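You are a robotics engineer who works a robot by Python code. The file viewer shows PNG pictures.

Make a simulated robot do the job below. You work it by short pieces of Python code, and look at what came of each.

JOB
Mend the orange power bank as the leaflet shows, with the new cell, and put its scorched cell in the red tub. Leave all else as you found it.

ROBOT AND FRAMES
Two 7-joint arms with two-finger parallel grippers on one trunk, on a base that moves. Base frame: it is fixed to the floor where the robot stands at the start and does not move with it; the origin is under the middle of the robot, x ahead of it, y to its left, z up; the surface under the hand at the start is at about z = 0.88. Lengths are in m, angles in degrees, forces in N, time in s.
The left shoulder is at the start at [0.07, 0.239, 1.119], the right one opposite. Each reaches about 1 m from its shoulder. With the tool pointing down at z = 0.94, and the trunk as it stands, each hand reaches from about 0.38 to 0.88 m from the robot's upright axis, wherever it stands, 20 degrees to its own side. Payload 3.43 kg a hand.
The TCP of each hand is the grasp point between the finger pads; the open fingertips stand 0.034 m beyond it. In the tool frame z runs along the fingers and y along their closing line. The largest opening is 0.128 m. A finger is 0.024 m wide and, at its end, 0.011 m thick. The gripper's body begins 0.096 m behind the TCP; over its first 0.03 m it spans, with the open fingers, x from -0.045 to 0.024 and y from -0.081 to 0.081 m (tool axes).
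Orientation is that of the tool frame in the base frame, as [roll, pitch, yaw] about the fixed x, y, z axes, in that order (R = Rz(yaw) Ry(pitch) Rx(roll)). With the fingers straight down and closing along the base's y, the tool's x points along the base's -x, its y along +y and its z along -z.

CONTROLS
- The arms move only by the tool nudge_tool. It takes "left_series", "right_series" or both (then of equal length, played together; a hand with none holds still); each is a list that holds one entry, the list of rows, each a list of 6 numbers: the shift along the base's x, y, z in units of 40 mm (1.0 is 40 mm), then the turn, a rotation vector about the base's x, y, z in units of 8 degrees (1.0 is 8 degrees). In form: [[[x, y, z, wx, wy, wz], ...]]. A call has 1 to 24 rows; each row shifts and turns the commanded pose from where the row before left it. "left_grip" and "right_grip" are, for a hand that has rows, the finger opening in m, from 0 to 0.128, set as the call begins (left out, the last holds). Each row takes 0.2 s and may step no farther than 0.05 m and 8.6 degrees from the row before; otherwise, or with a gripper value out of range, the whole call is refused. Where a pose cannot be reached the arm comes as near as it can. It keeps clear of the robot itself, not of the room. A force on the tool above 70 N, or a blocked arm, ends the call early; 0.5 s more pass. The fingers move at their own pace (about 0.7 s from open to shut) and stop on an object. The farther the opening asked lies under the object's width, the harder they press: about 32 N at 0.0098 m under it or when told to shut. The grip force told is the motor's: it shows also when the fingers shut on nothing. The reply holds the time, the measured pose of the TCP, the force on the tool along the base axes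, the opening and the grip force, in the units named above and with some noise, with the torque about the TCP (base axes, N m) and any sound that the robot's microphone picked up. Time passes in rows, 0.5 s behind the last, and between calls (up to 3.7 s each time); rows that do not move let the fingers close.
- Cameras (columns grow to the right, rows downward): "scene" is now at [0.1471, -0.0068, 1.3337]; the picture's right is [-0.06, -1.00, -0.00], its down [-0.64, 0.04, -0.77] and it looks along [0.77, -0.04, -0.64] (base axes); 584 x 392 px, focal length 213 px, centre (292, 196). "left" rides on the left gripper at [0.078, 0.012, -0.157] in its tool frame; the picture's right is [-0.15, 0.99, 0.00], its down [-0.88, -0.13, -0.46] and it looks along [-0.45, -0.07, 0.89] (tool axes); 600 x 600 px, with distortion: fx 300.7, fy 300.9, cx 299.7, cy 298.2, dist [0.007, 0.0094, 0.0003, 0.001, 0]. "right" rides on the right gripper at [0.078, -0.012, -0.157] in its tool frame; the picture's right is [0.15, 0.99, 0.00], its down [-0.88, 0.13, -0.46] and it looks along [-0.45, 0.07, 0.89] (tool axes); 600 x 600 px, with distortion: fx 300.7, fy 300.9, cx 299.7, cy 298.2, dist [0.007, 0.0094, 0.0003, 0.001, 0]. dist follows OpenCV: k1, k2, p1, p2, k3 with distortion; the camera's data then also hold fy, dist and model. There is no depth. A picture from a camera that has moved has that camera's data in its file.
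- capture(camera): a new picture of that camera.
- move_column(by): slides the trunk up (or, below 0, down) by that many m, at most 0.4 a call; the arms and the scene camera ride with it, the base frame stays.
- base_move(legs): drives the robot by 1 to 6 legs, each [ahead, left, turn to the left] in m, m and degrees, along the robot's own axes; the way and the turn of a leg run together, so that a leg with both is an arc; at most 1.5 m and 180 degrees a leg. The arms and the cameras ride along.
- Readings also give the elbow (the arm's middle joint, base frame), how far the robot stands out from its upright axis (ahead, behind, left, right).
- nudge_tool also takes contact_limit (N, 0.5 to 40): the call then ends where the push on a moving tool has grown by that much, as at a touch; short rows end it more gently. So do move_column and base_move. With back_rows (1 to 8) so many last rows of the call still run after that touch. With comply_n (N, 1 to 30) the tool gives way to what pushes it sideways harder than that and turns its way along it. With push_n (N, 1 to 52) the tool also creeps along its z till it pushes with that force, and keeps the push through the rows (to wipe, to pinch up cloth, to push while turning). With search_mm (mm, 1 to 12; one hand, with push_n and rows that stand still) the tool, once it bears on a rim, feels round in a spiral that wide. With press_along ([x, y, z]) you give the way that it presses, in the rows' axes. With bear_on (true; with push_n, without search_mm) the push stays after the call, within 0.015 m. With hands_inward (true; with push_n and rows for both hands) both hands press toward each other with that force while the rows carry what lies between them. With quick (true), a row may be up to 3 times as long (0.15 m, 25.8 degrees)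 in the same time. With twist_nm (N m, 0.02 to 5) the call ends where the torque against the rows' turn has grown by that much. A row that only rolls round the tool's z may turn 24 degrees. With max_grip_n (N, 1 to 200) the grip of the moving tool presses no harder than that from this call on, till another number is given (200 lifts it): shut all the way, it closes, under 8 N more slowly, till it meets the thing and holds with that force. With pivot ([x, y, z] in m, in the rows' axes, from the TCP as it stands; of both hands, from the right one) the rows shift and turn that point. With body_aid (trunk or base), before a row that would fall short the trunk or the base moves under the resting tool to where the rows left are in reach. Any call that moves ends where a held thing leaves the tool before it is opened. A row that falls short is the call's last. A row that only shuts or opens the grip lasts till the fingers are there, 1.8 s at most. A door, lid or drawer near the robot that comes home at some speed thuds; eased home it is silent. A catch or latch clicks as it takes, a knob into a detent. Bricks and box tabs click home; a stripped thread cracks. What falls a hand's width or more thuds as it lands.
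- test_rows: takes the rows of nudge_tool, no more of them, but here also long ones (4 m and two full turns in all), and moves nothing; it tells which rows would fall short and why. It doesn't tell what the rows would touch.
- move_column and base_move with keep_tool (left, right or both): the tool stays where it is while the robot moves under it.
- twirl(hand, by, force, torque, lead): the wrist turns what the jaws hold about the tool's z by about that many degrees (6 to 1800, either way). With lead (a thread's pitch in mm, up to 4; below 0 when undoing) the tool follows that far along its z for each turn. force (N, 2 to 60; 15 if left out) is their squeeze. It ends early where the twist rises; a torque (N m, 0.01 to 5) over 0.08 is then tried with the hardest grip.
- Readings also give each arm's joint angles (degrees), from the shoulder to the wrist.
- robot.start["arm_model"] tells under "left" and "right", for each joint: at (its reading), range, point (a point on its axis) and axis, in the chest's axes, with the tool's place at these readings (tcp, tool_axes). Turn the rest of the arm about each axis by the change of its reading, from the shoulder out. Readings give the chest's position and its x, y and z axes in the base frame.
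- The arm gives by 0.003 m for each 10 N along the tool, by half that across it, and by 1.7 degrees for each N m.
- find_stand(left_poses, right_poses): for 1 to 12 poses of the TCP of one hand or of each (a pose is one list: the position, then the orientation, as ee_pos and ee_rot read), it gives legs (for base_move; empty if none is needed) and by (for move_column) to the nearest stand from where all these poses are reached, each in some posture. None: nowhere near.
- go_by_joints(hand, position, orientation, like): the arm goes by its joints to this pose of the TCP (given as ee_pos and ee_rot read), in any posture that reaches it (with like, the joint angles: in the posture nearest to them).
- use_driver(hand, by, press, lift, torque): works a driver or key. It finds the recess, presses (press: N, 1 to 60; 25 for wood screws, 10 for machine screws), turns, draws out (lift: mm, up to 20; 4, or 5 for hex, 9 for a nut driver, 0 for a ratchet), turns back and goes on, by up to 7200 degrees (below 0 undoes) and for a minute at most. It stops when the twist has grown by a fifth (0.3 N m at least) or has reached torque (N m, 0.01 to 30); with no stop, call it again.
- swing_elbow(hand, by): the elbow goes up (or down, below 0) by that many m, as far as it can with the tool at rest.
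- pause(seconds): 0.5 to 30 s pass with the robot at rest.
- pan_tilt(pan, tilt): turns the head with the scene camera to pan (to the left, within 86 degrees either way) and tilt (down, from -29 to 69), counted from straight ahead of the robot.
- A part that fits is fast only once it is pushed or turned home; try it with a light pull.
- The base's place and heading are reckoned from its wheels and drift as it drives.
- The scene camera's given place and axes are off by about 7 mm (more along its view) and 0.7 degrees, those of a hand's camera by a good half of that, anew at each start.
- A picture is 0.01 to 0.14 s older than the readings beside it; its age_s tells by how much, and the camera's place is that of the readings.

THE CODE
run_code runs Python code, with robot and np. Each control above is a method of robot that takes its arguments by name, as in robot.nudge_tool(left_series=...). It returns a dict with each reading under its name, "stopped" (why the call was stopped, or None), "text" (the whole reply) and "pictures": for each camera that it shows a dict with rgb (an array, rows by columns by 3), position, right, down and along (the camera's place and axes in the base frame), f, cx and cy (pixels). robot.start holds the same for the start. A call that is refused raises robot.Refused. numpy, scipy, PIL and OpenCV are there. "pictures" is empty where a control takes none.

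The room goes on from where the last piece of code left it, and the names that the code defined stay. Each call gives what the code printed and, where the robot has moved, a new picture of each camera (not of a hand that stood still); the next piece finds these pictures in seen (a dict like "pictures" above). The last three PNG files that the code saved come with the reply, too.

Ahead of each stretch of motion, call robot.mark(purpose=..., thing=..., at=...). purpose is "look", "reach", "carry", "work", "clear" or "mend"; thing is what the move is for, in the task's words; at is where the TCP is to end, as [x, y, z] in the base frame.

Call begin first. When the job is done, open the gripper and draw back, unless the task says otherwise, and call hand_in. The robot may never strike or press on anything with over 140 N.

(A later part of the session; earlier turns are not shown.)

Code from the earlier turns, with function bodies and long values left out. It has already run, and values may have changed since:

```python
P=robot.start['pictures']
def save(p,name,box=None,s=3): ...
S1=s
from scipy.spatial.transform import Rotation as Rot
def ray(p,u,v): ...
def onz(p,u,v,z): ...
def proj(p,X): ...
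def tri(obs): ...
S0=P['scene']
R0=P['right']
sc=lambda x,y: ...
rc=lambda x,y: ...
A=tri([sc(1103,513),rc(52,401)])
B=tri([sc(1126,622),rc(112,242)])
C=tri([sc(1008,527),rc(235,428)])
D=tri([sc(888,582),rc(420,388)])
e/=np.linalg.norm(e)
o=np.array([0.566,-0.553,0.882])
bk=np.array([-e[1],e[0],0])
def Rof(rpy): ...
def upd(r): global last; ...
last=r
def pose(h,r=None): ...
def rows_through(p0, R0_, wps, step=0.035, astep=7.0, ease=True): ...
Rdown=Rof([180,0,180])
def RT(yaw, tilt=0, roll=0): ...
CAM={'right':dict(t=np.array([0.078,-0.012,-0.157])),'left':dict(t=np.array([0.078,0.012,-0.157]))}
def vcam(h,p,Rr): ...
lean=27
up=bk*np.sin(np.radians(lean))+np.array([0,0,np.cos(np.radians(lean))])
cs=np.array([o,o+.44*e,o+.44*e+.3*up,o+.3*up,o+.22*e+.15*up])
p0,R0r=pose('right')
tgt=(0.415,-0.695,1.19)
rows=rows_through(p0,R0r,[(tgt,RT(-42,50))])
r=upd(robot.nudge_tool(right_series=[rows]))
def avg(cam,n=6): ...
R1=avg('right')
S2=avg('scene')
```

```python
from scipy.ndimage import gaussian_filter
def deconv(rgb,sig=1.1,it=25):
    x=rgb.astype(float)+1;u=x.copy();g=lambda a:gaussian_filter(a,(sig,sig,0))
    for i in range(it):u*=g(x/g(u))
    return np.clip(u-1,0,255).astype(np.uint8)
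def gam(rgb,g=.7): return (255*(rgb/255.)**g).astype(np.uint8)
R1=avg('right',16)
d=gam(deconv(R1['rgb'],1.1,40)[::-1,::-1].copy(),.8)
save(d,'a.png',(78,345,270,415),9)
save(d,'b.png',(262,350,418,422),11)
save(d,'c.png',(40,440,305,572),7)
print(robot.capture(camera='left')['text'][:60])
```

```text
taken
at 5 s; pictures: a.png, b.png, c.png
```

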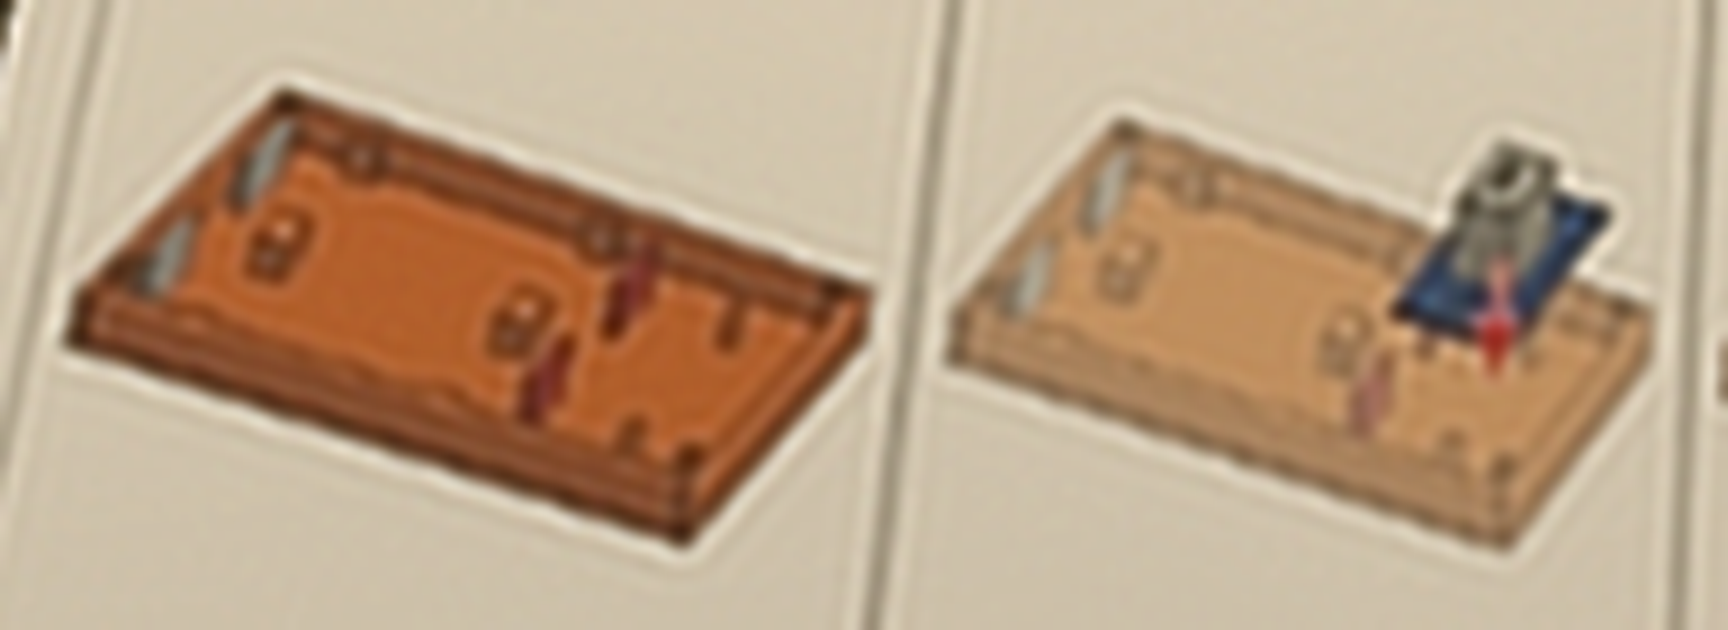

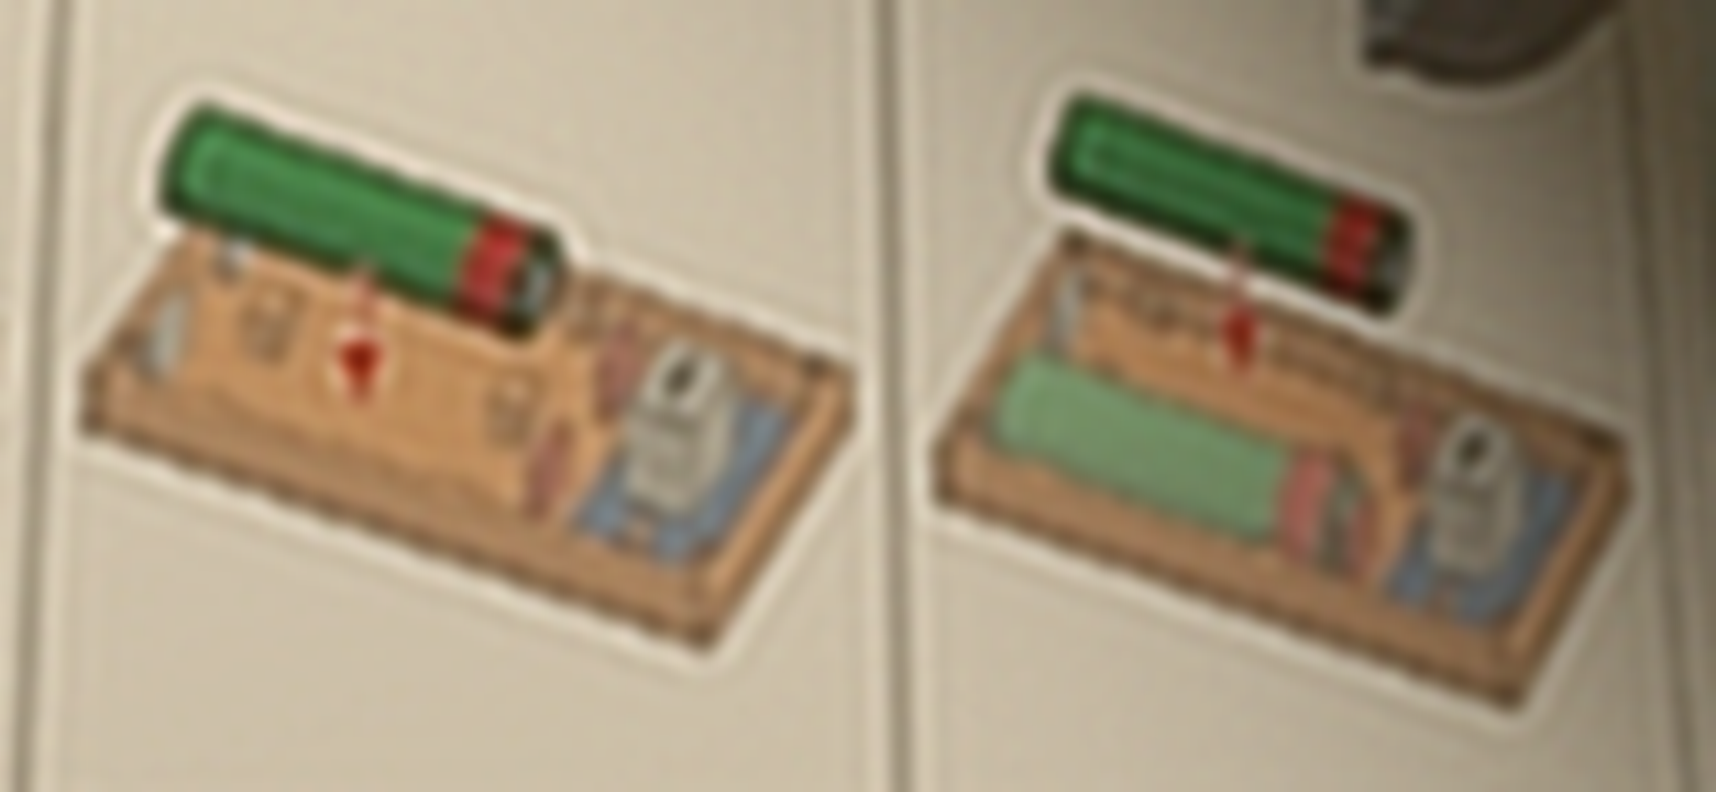

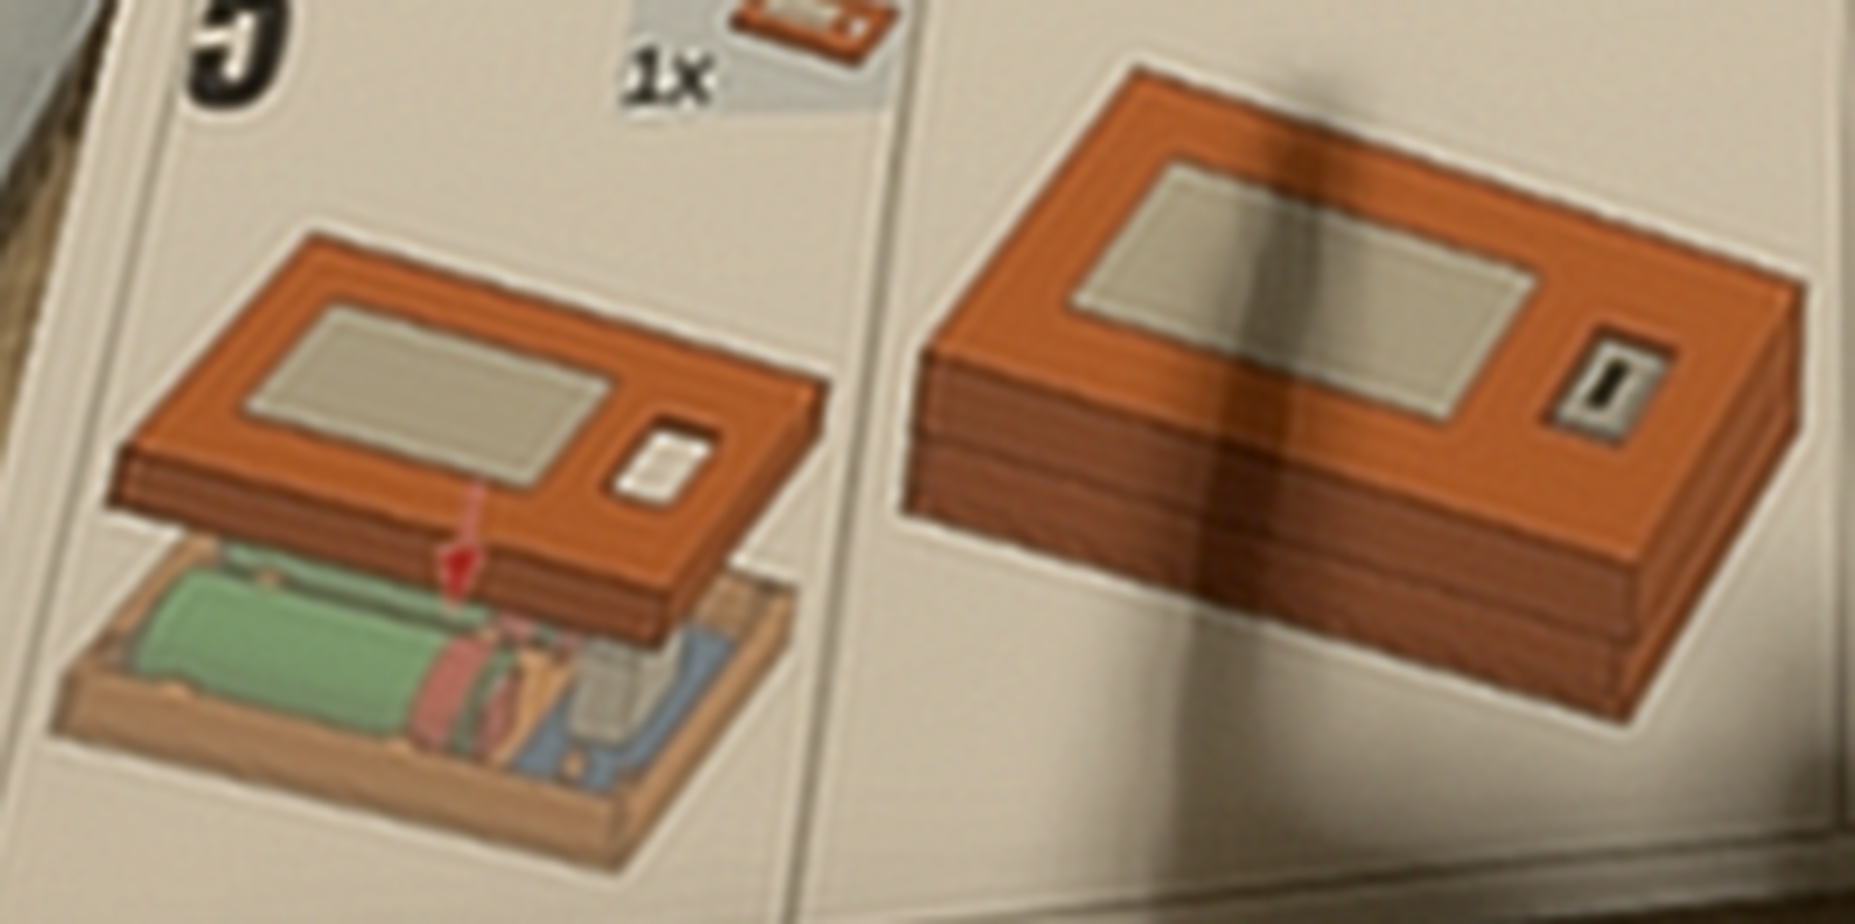

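```python
L1=avg('left',8)
save(gam(L1['rgb']),'a.png',(0,180,140,310),10)
save(gam(deconv(R0['rgb'],1.1,12)),'b.png',(345,320,465,405),12)
save(gam(S2['rgb']),'c.png',(135,235,215,290),18)
```

```text
at 5 s; pictures: a.png, b.png, c.png
```

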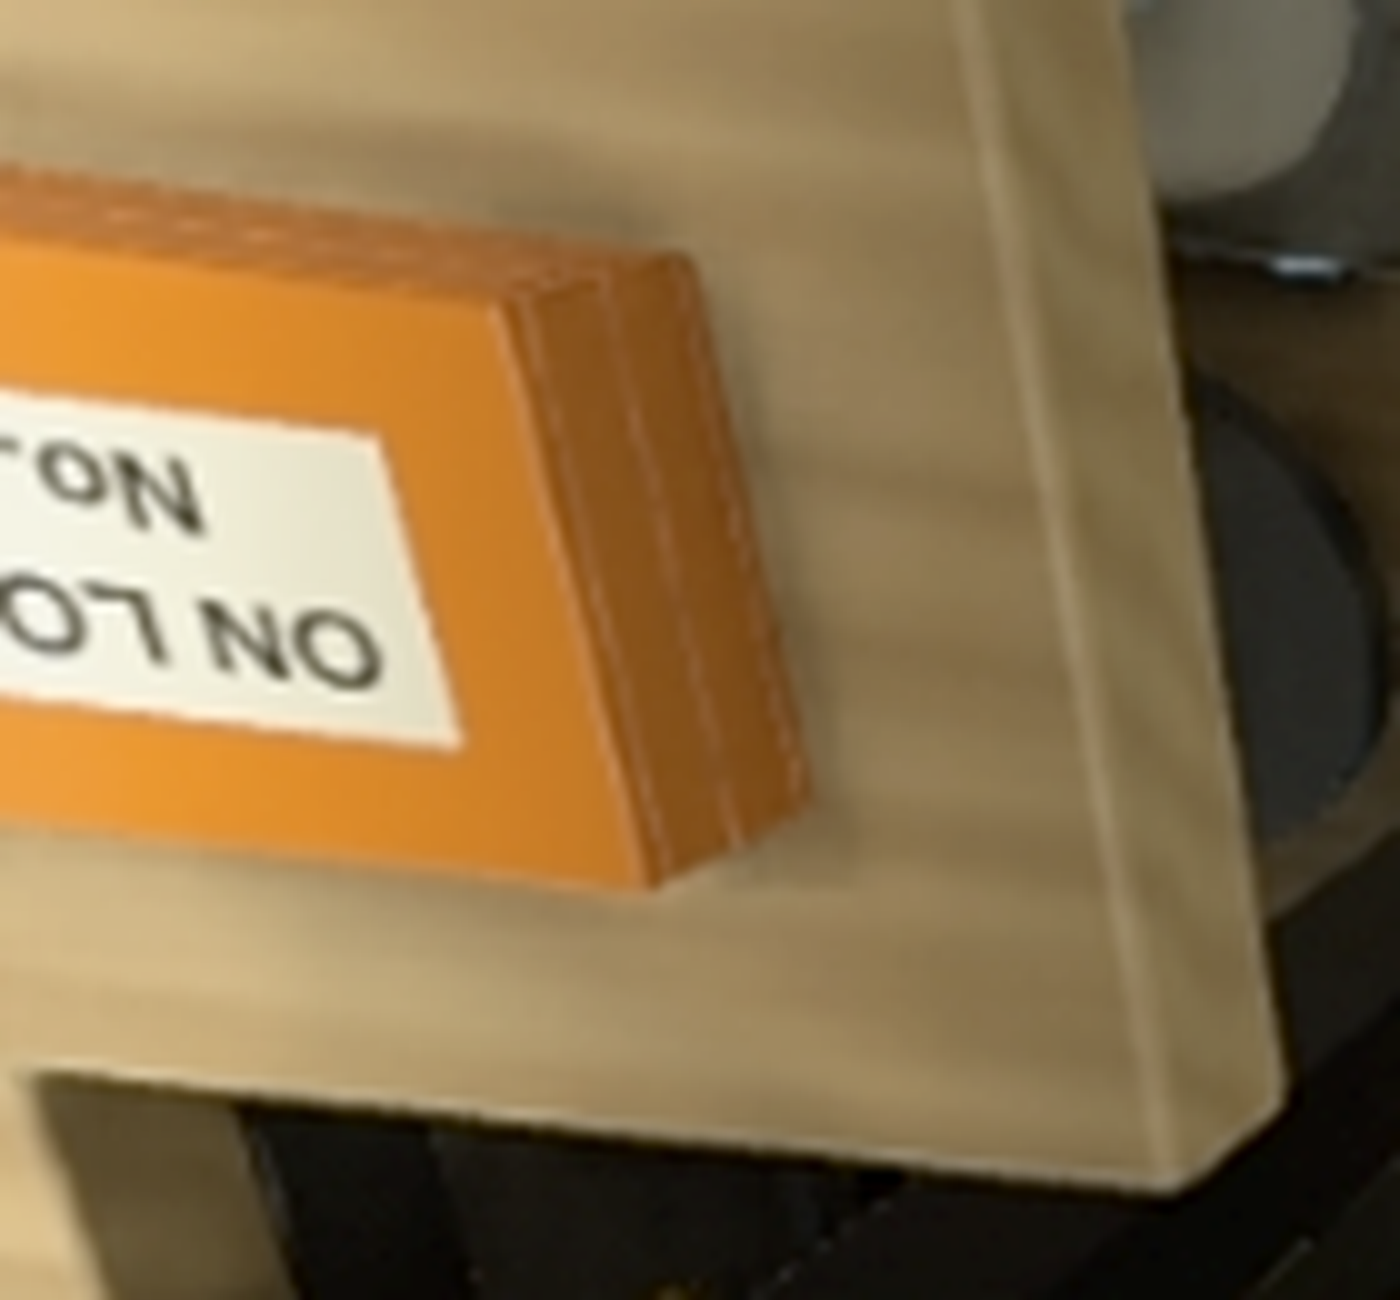

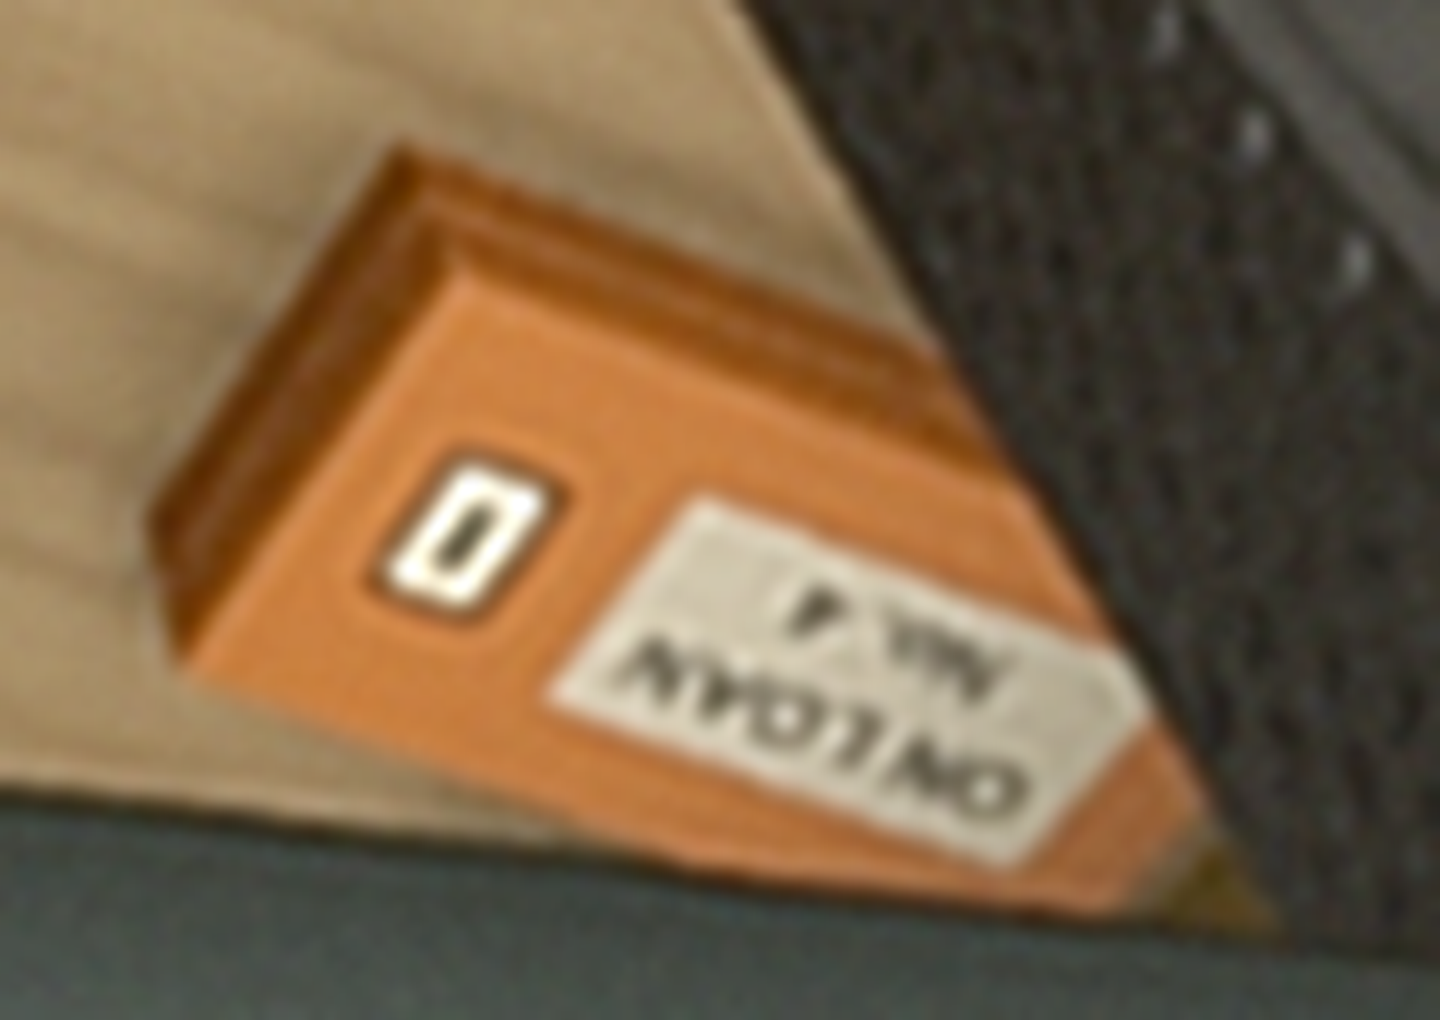

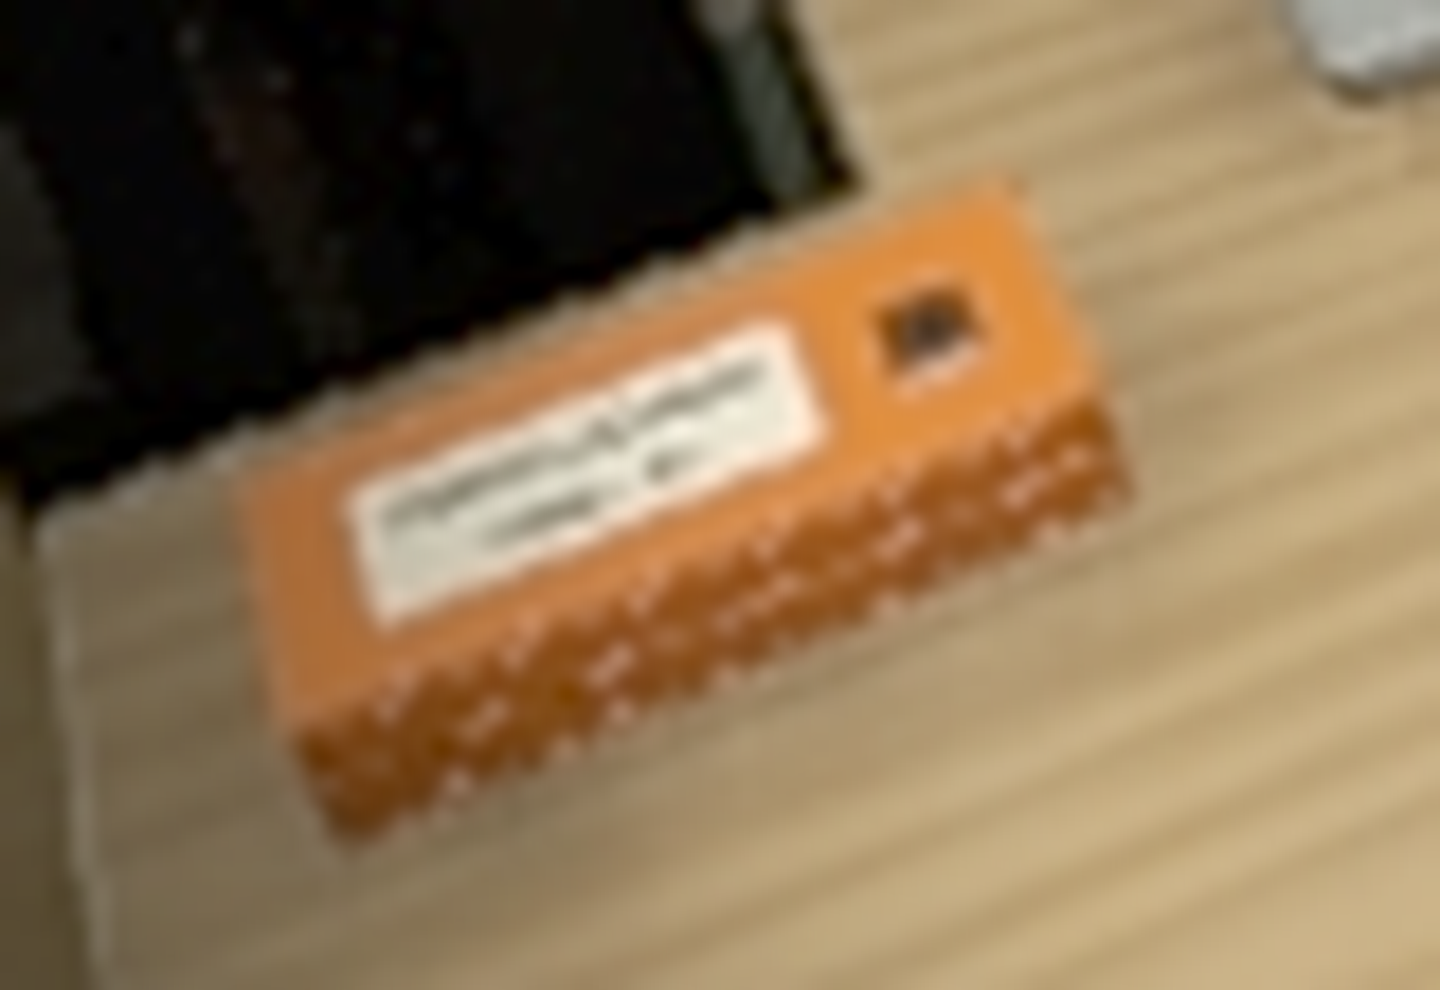

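```python
save(gam(S0['rgb'],.45),'a.png',(260,0,460,300),5)
save(gam(S2['rgb'],.45),'b.png',(40,0,260,300),5)
save(gam(L1['rgb'],.45),'c.png',(0,0,300,450),3)
```

```text
at 5 s; pictures: a.png, b.png, c.png
```

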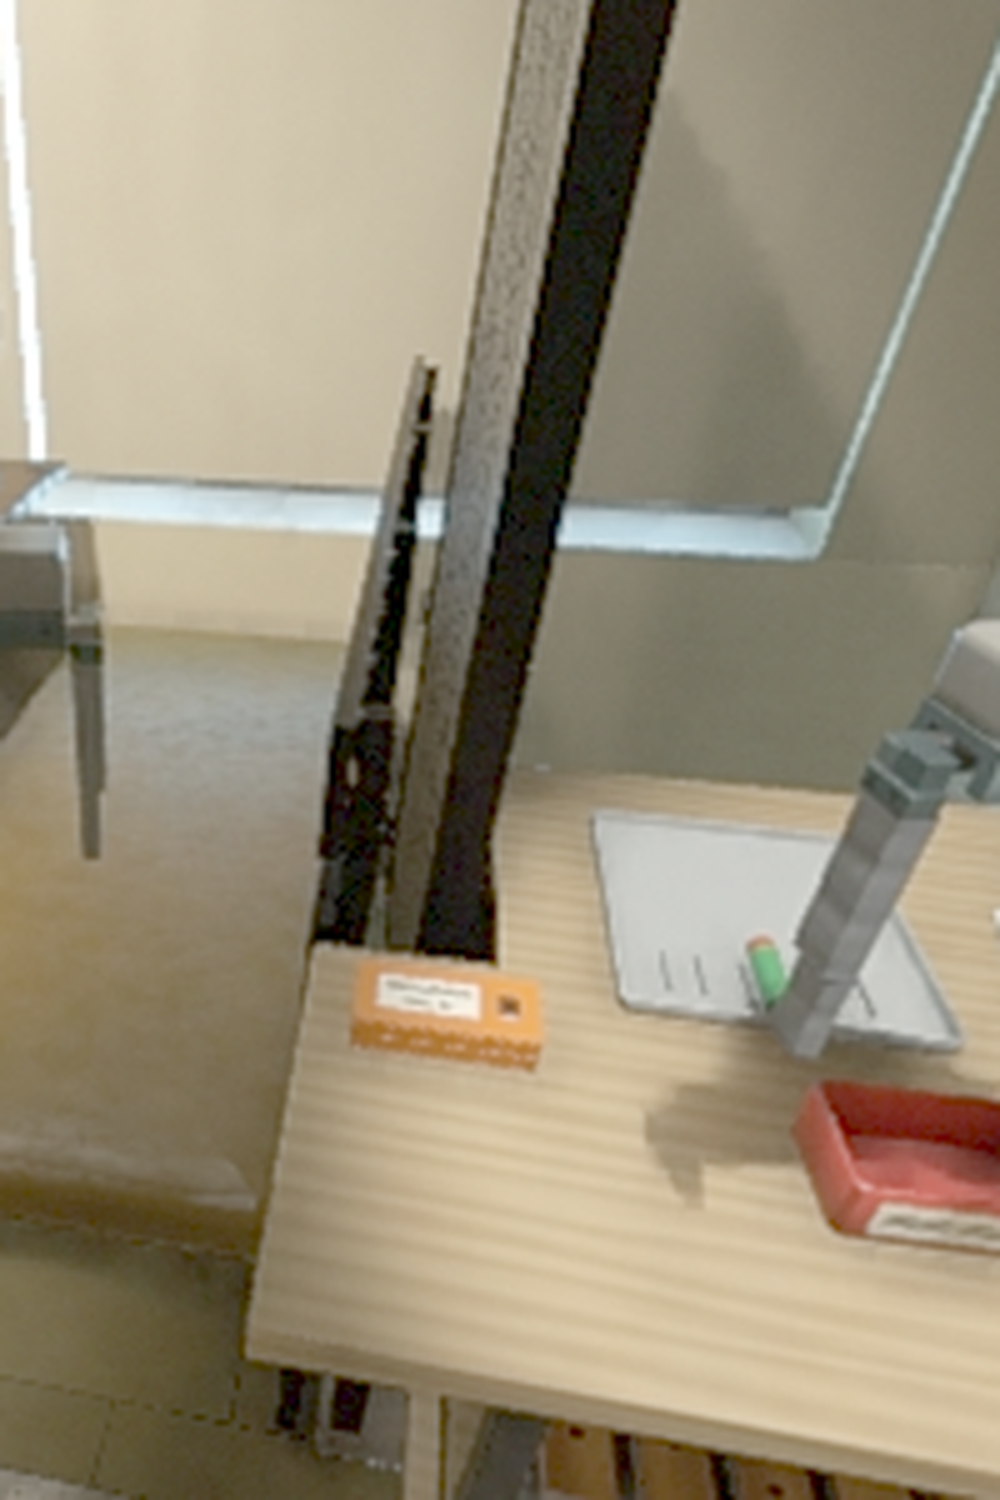

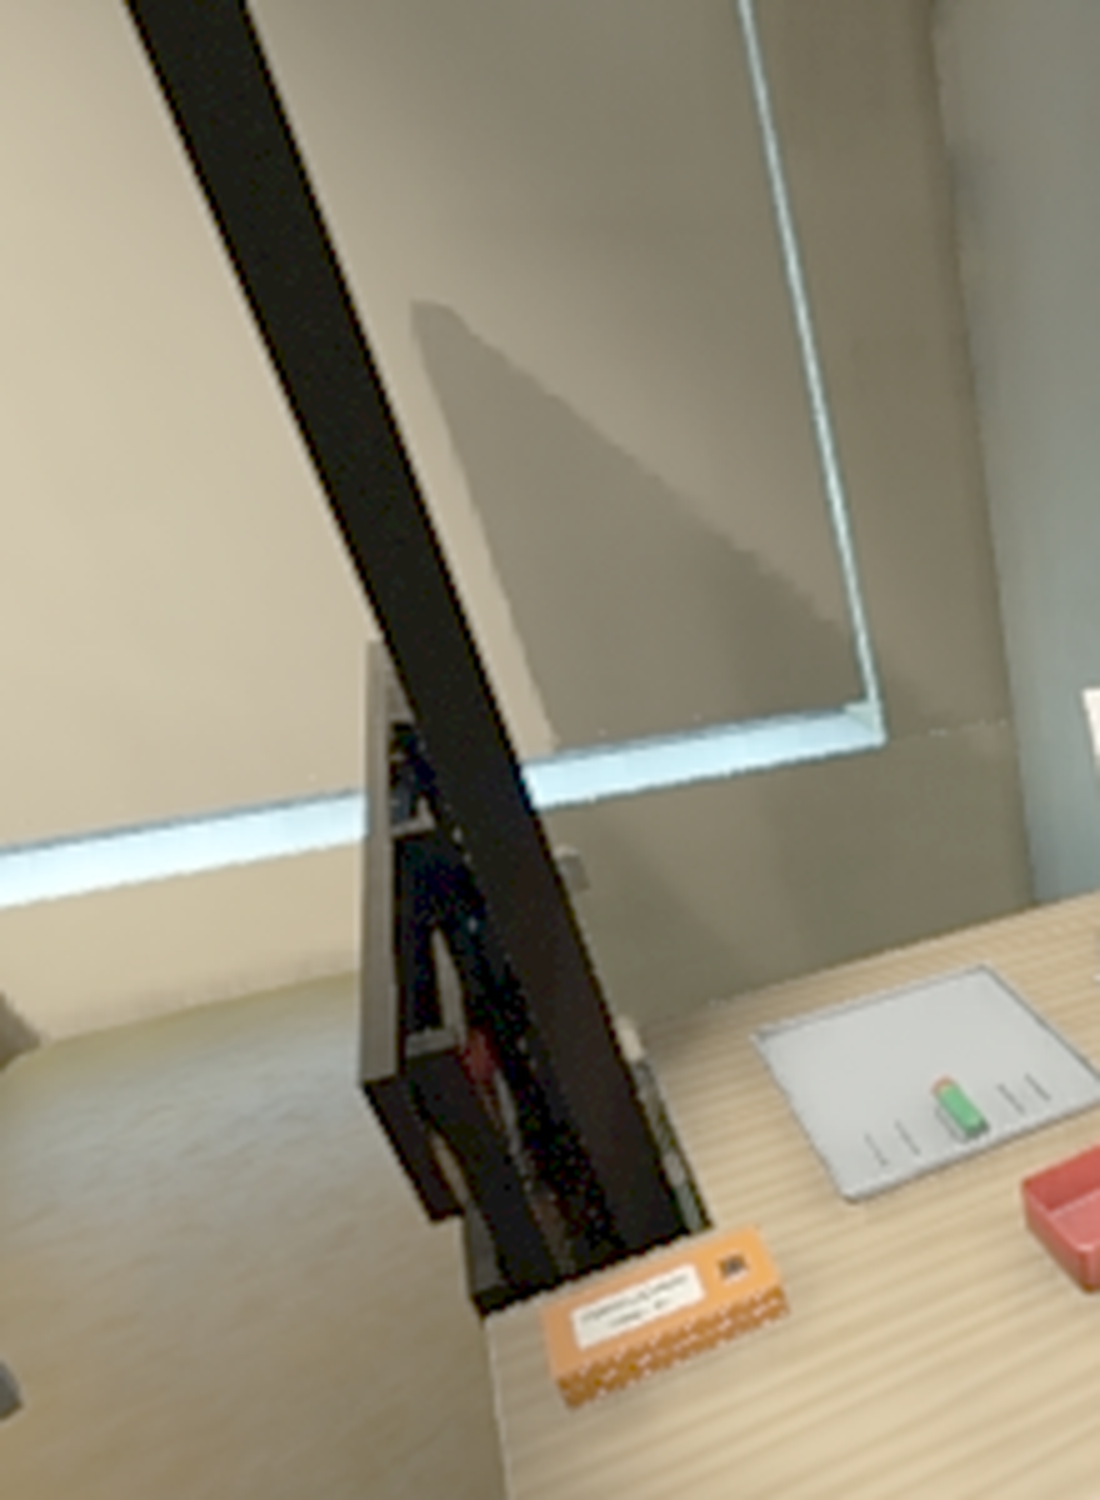

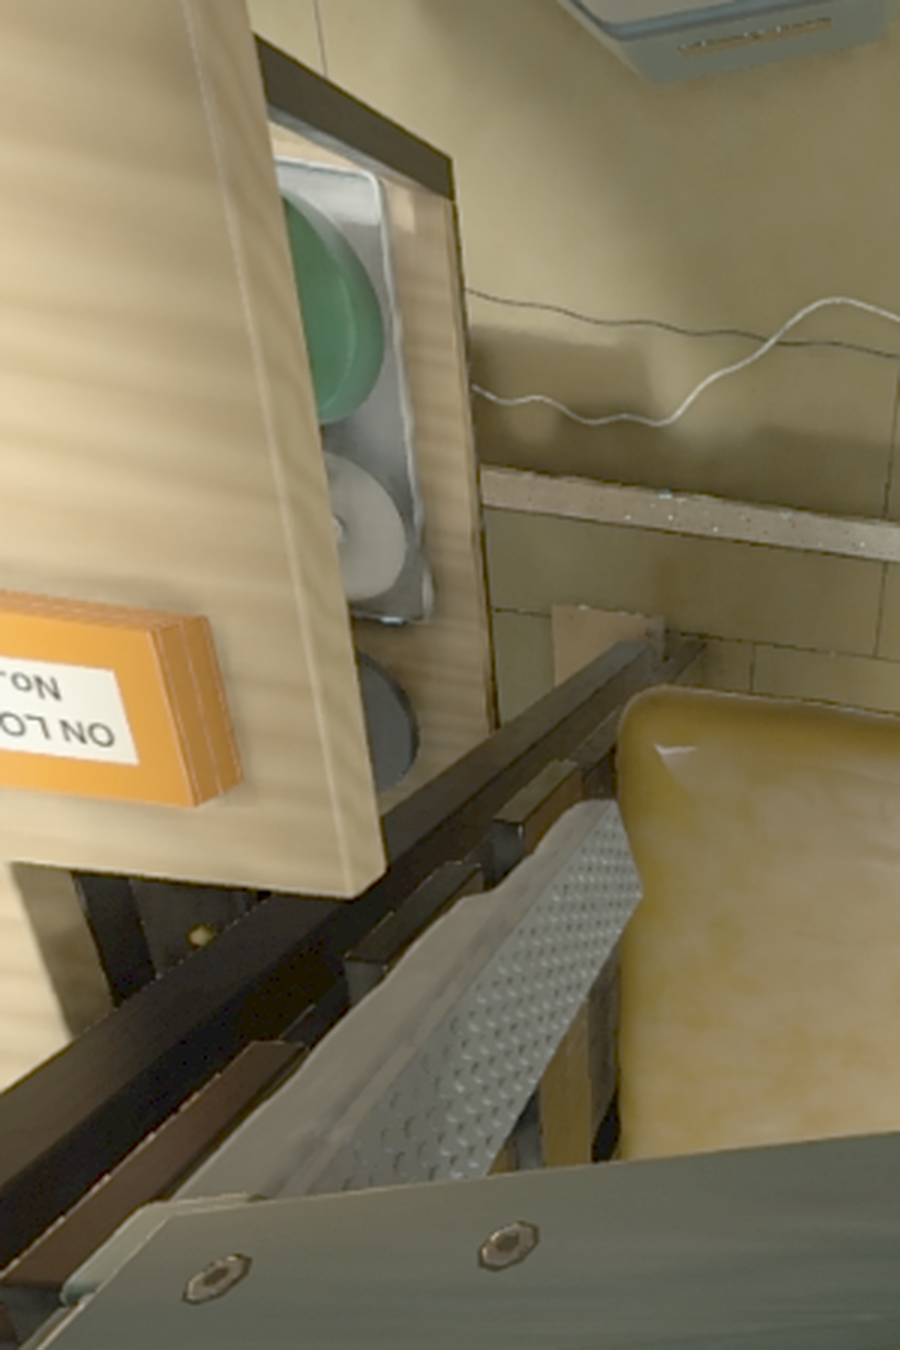

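```python
from scipy.optimize import least_squares
def cp(p,box,s): return lambda x,y:(p,box[0]+x/s-0.5,box[1]+y/s-0.5)
la=cp(L1,(0,180),10);rb=cp(R0,(345,320),12);sb=cp(S2,(135,235),18)
print('label far-left',tri([la(464,750),rb(1012,868)]),tri([la(464,750),rb(1012,868),sb(348,497)]))
print('label near-left',tri([la(379,437),sb(385,630)]))
print('top NL',tri([la(498,305),sb(285,730)]),'FL',tri([la(650,892),sb(232,478)]))
print('bot NL',tri([la(694,255),sb(345,850)]))
print('top NR',tri([rb(452,265),sb(1100,385)]),'FR',tri([rb(185,675),sb(1012,172)]),'bot NR',tri([rb(400,142),sb(1135,495)]))
print('table FL',tri([la(1168,1192),sb(35,520)]), 'notch',tri([la(30,1072),sb(868,190)]))
for z in (0.905,0.91):
    print(z,[onz(*a,z) for a in (la(498,305),la(650,892),rb(452,265),rb(185,675))])
print([onz(*a,.88) for a in (la(694,255),la(812,803),rb(400,142),rb(145,525))])
lc=cp(L1,(0,0),3);s0=cp(S0,(260,0),5);s2=cp(S2,(40,0),5)
print('post foot',onz(*lc(615,643),0),onz(*lc(648,643),0))
print('backrest top near',tri([s0(332,728),s2(362,1083),lc(5,1285)]))
print('seat corner',tri([lc(640,690),s0(270,1215)]))
print('cell',onz(*cp(S2,(130,120),6)(592,580),.895),onz(*cp(S2,(130,120),6)(632,637),.895))
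t=cp(S2,(130,120),6)
print('tub top',[onz(*t(*a),.918) for a in((686,700),(765,780),(937,688),(860,620))])
print('tray',[onz(*t(*a),.888) for a in((475,718),(797,585),(642,435),(362,524))])
print('table',[onz(*t(*a),.88) for a in((1410,380),(1620,465),(1620,565),(790,1078))], onz(S2,411,205,.88))
```

```text
label far-left (array([ 0.6625, -0.17  ,  0.9073]), [0.0012293277192723456, 0.0012293277192721417]) (array([ 0.6619, -0.1705,  0.9056]), [0.0002370066358282681, 0.0027554027805320198, 0.002631749278391964])
label near-left (array([ 0.6324, -0.1641,  0.9022]), [0.0009929698189769256, 0.0009929698189769056])
top NL (array([ 0.6229, -0.1469,  0.9033]), [0.00037705306880765957, 0.00037705306880761225]) FL (array([ 0.6784, -0.1619,  0.9036]), [0.00031869337633599676, 0.00031869337633625274])
bot NL (array([ 0.623 , -0.1469,  0.8775]), [0.0002695531820986581, 0.0002695531820987268])
top NR (array([ 0.5946, -0.2525,  0.904 ]), [0.0021289016551141677, 0.0021289016551141403]) FR (array([ 0.6472, -0.2682,  0.9074]), [0.0028373010776874133, 0.0028373010776874723]) bot NR (array([ 0.5949, -0.2523,  0.88  ]), [0.0026652473921213826, 0.00266524739212151])
table FL (array([ 0.7281, -0.1444,  0.8771]), [0.001093595647912924, 0.0010935956479130454]) notch (array([ 0.6962, -0.2637,  0.8762]), [0.00018792100285503852, 0.0001879210028551017])
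0.905 [array([ 0.623 , -0.1459,  0.905 ]), array([ 0.6782, -0.161 ,  0.905 ]), array([ 0.5963, -0.2516,  0.905 ]), array([ 0.6527, -0.2657,  0.905 ])]
0.91 [array([ 0.6227, -0.1418,  0.91  ]), array([ 0.6769, -0.1566,  0.91  ]), array([ 0.593 , -0.2538,  0.91  ]), array([ 0.6485, -0.2677,  0.91  ])]
[array([ 0.6229, -0.1453,  0.88  ]), array([ 0.6778, -0.1611,  0.88  ]), array([ 0.5978, -0.2507,  0.88  ]), array([ 0.6527, -0.2658,  0.88  ])]
post foot [ 0.7849 -0.3112  0.    ] [ 0.7911 -0.2691  0.    ]
backrest top near (array([ 0.7478, -0.1459,  1.0336]), [0.001504840471899763, 0.0018924318961708892, 0.003234415623567734])
seat corner (array([ 0.736 , -0.1259,  0.5608]), [0.0102475866859351, 0.010247586685935088])
cell [ 0.6873 -0.4354  0.895 ] [ 0.6238 -0.4146  0.895 ]
tub top [array([ 0.5356, -0.3815,  0.918 ]), array([ 0.4632, -0.3668,  0.918 ]), array([ 0.4415, -0.4671,  0.918 ]), array([ 0.5112, -0.4849,  0.918 ])]
tray [array([ 0.6421, -0.3238,  0.888 ]), array([ 0.5929, -0.5152,  0.888 ]), array([ 0.8176, -0.5792,  0.888 ]), array([ 0.867, -0.387,  0.888])]
table [array([ 0.4096, -1.0356,  0.88  ]), array([ 0.2371, -0.9967,  0.88  ]), array([ 0.2027, -0.8632,  0.88  ]), array([ 0.3663, -0.283 ,  0.88  ])] [ 0.1825 -0.9575  0.88  ]
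at 5 s; pictures: none, as the robot has not moved
```

```python
YAW=-15.0
av=np.array([np.cos(np.radians(YAW)),np.sin(np.radians(YAW)),0]);lv=np.array([-av[1],av[0],0]);zv=np.array([0,0,1.])
B0=np.array([0.6367,-0.2065,0.878])
def W(a,l,z): return B0+av*a+lv*l+zv*z
def Bc(X): X=np.array(X)-B0; return np.round(np.array([X@av,X@lv,X@zv])*1000,1)
RL=Rot.from_matrix(np.stack([zv,-av,-lv],1))
def prof(n,r=3):
    w=np.array([min(1,(i+1)/(r+1),(n-i)/(r+1)) for i in range(n)]);return np.r_[0,np.cumsum(w)/w.sum()]
def path(p0,Ra,pts,Rb,n,r=3,rs=(0,1),rad=0.03):
    # smooth path through via points (corners rounded), rotation blended over rs of the way
    Q=[np.array(p0,float)]+[np.array(q,float) for q in pts];D=[Q[0]]
    for i in range(1,len(Q)-1):
        u=Q[i-1]-Q[i];v=Q[i+1]-Q[i];a=Q[i]+u*min(.5,rad/np.linalg.norm(u));b=Q[i]+v*min(.5,rad/np.linalg.norm(v))
        D+=[(1-t)**2*a+2*t*(1-t)*Q[i]+t*t*b for t in np.linspace(0,1,12)]
    D=np.array(D+[Q[-1]]);s=np.r_[0,np.cumsum(np.linalg.norm(np.diff(D,axis=0),axis=1)+1e-9)];s/=s[-1]
    f=prof(n,r);X=np.stack([np.interp(f,s,D[:,k]) for k in range(3)],1)
    g=np.clip((f-rs[0])/(rs[1]-rs[0]),0,1);rv=((Ra if Rb is None else Rb)*Ra.inv()).as_rotvec(degrees=True)
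    return [[float(x) for x in (*((X[i+1]-X[i])/.04),*(rv*(g[i+1]-g[i])/8))] for i in range(n)]
def mx(rows):
    a=np.array(rows);return round(np.linalg.norm(a[:,:3],axis=1).max()*.04,4),round(np.linalg.norm(a[:,3:],axis=1).max()*8,2)
def longrows(p0,Ra,wps): return rows_through(p0,Ra,wps,step=9,astep=999)
pl,Rl=pose('left');pr,Rr=np.array(tgt),RT(-42,50)
Lw=W(-.04,.135,.024);Lg=W(-.04,.02,.024)
lw=[(Lw,RL),(Lw,RL),(Lw,RL),(Lg,RL)]+[(Lg,RL)]*9
rw=[(W(0,0,.11),RT(-15)),(W(0,0,.05),None),(W(-.04,0,.075),None),(W(-.04,0,.075),None),(W(-.04,0,.11),None),(W(-.155,-.06,.11),None),(W(-.155,-.06,.037),None),(W(-.155,-.06,.11),None),(W(-.025,.017,.12),RT(-105)),(W(-.025,.017,.072),None),(W(-.025,.017,.13),None),((.49,-.425,.95),RT(-60)),((.655,-.425,.92),RT(-15))]
t_=robot.test_rows(left_series=[longrows(pl,Rl,lw)],right_series=[longrows(pr,Rr,rw)]);print(t_['text'])
rl=path(pl,Rl,[Lw],RL,18);rr=path(pr,Rr,[W(0,0,.11)],RT(-15),18);print(mx(rl),mx(rr))
print(robot.test_rows(left_series=[rl],right_series=[rr])['text'])
p,Rq=pl.copy(),Rl
for row in rl:
    p=p+np.array(row[:3])*.04;Rq=Rot.from_rotvec(np.array(row[3:])*8,degrees=True)*Rq
    print([Bc(p+Rq.apply(q)).tolist() for q in ([0,.052,.034],[0,-.052,.034],[-.045,-.081,-.096])])
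```

```text
every row is in reach
(np.float64(0.0132), np.float64(7.44)) (np.float64(0.0382), np.float64(3.76))
every row is in reach
[[-46.3, 330.6, 116.8], [-17.5, 230.7, 118.3], [36.5, 218.0, 247.6]]
[[-49.4, 323.5, 110.9], [-17.1, 224.8, 115.8], [41.4, 219.7, 243.5]]
[[-54.0, 312.6, 102.4], [-16.4, 216.1, 112.0], [48.5, 222.5, 236.6]]
[[-60.1, 297.5, 91.8], [-15.2, 204.9, 107.0], [56.9, 226.7, 225.7]]
[[-65.8, 281.9, 82.1], [-13.7, 194.2, 101.9], [64.2, 231.2, 212.9]]
[[-71.2, 266.0, 73.2], [-11.9, 183.9, 96.7], [70.2, 235.7, 198.5]]
[[-76.2, 249.7, 65.1], [-9.9, 174.1, 91.4], [74.7, 240.0, 182.3]]
[[-80.7, 233.3, 57.9], [-7.6, 164.8, 85.8], [77.7, 243.9, 164.6]]
[[-84.6, 216.7, 51.5], [-5.2, 155.9, 80.0], [79.2, 247.2, 145.6]]
[[-87.9, 200.2, 45.9], [-2.8, 147.5, 73.9], [79.1, 249.5, 125.3]]
[[-90.5, 183.9, 41.0], [-0.3, 139.4, 67.4], [77.3, 250.8, 104.0]]
[[-92.4, 167.8, 36.8], [2.2, 131.8, 60.5], [73.9, 250.8, 82.0]]
[[-93.6, 152.0, 33.2], [4.7, 124.5, 53.2], [69.1, 249.3, 59.3]]
[[-94.1, 136.7, 30.1], [7.0, 117.5, 45.4], [62.7, 246.3, 36.3]]
[[-93.8, 121.9, 27.5], [9.2, 110.8, 37.2], [54.9, 241.5, 13.3]]
[[-93.1, 111.3, 25.7], [10.6, 105.8, 30.7], [48.3, 236.8, -4.0]]
[[-92.4, 104.4, 24.5], [11.6, 102.6, 26.3], [43.5, 233.0, -15.3]]
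[[-92.0, 101.0, 24.0], [12.0, 101.0, 24.0], [41.0, 231.0, -21.0]]
at 5 s; pictures: scene
```

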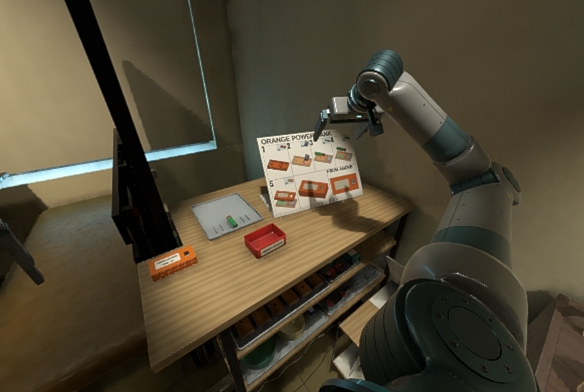

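```python
CMD={'left':[pl.copy(),Rl],'right':[pr.copy(),Rr]}
def brief(r,hs=('left','right')):
    for h in hs:
        p,Rq=pose(h,r)
        print(h,'meas',Bc(p),'cmd',Bc(CMD[h][0]),'roterr',np.round((Rq*CMD[h][1].inv()).as_rotvec(degrees=True),2),'F',r[h+'_ft_force'],'T',r[h+'_torque'],'w',r[h+'_gripper_width'],'g',r[h+'_gripper_force'],'j',r[h+'_joint angles'])
    skip=('left_ee','right_ee','left_ft_force:','right_ft_force:','left_torque:','right_torque:','left_gripper','right_gripper','left_joint a','right_joint a','left_elbow','right_elbow','stands','chest axes','head pan','robot x','trunk')
    print('stopped:',r['stopped'],'|',' | '.join(l for l in r['text'].split('\n') if not l.startswith(skip)))
def go(left=None,right=None,**k):
    a={}
    if left is not None:a['left_series']=[left]
    if right is not None:a['right_series']=[right]
    r=upd(robot.nudge_tool(**a,**k))
    for h,rows in(('left',left),('right',right)):
        if rows is None: continue
        for row in rows:
            CMD[h][0]=CMD[h][0]+np.array(row[:3])*.04;CMD[h][1]=Rot.from_rotvec(np.array(row[3:])*8,degrees=True)*CMD[h][1]
    brief(r);return r
robot.mark(purpose="reach", thing="orange power bank", at=W(0,0,.05).round(4).tolist())
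r=go(left=rl,right=rr,left_grip=0.08)
L2=avg('left');R2=avg('right');S3=avg('scene')
save(gam(L2['rgb']),'a.png',(150,150,450,400),5)
save(gam(deconv(R2['rgb'],1.1,15)),'b.png',(170,150,450,380),5)
```

```text
left meas [-41.7 135.1  24.6] cmd [-40. 135.  24.] roterr [ 0.5  -0.07  0.1 ] F [-0.4, 1.0, 0.5] T [-0.02, 0.02, -0.02] w 0.0798 g 0.0 j [50.7, 17.7, -48.7, 72.7, 131.5, -68.3, 100.5]
right meas [ -3.2  -1.9 109.8] cmd [  0.   0. 110.] roterr [-0.32 -0.02  0.1 ] F [0.4, -0.3, 0.0] T [0.0, 0.0, 0.0] w 0.1279 g 0.0 j [95.9, 37.0, -82.3, 95.1, -84.6, 100.9, -106.2]
stopped: None | clock: 9.9 | left joints allow a turn about the tool's z of: [280.0, -90.0] | right joints allow a turn about the tool's z of: [280.0, -60.0] | chest position: [0.0048, -0.0003, 1.1188]
at 10 s; pictures: scene, right, left, a.png, b.png
```

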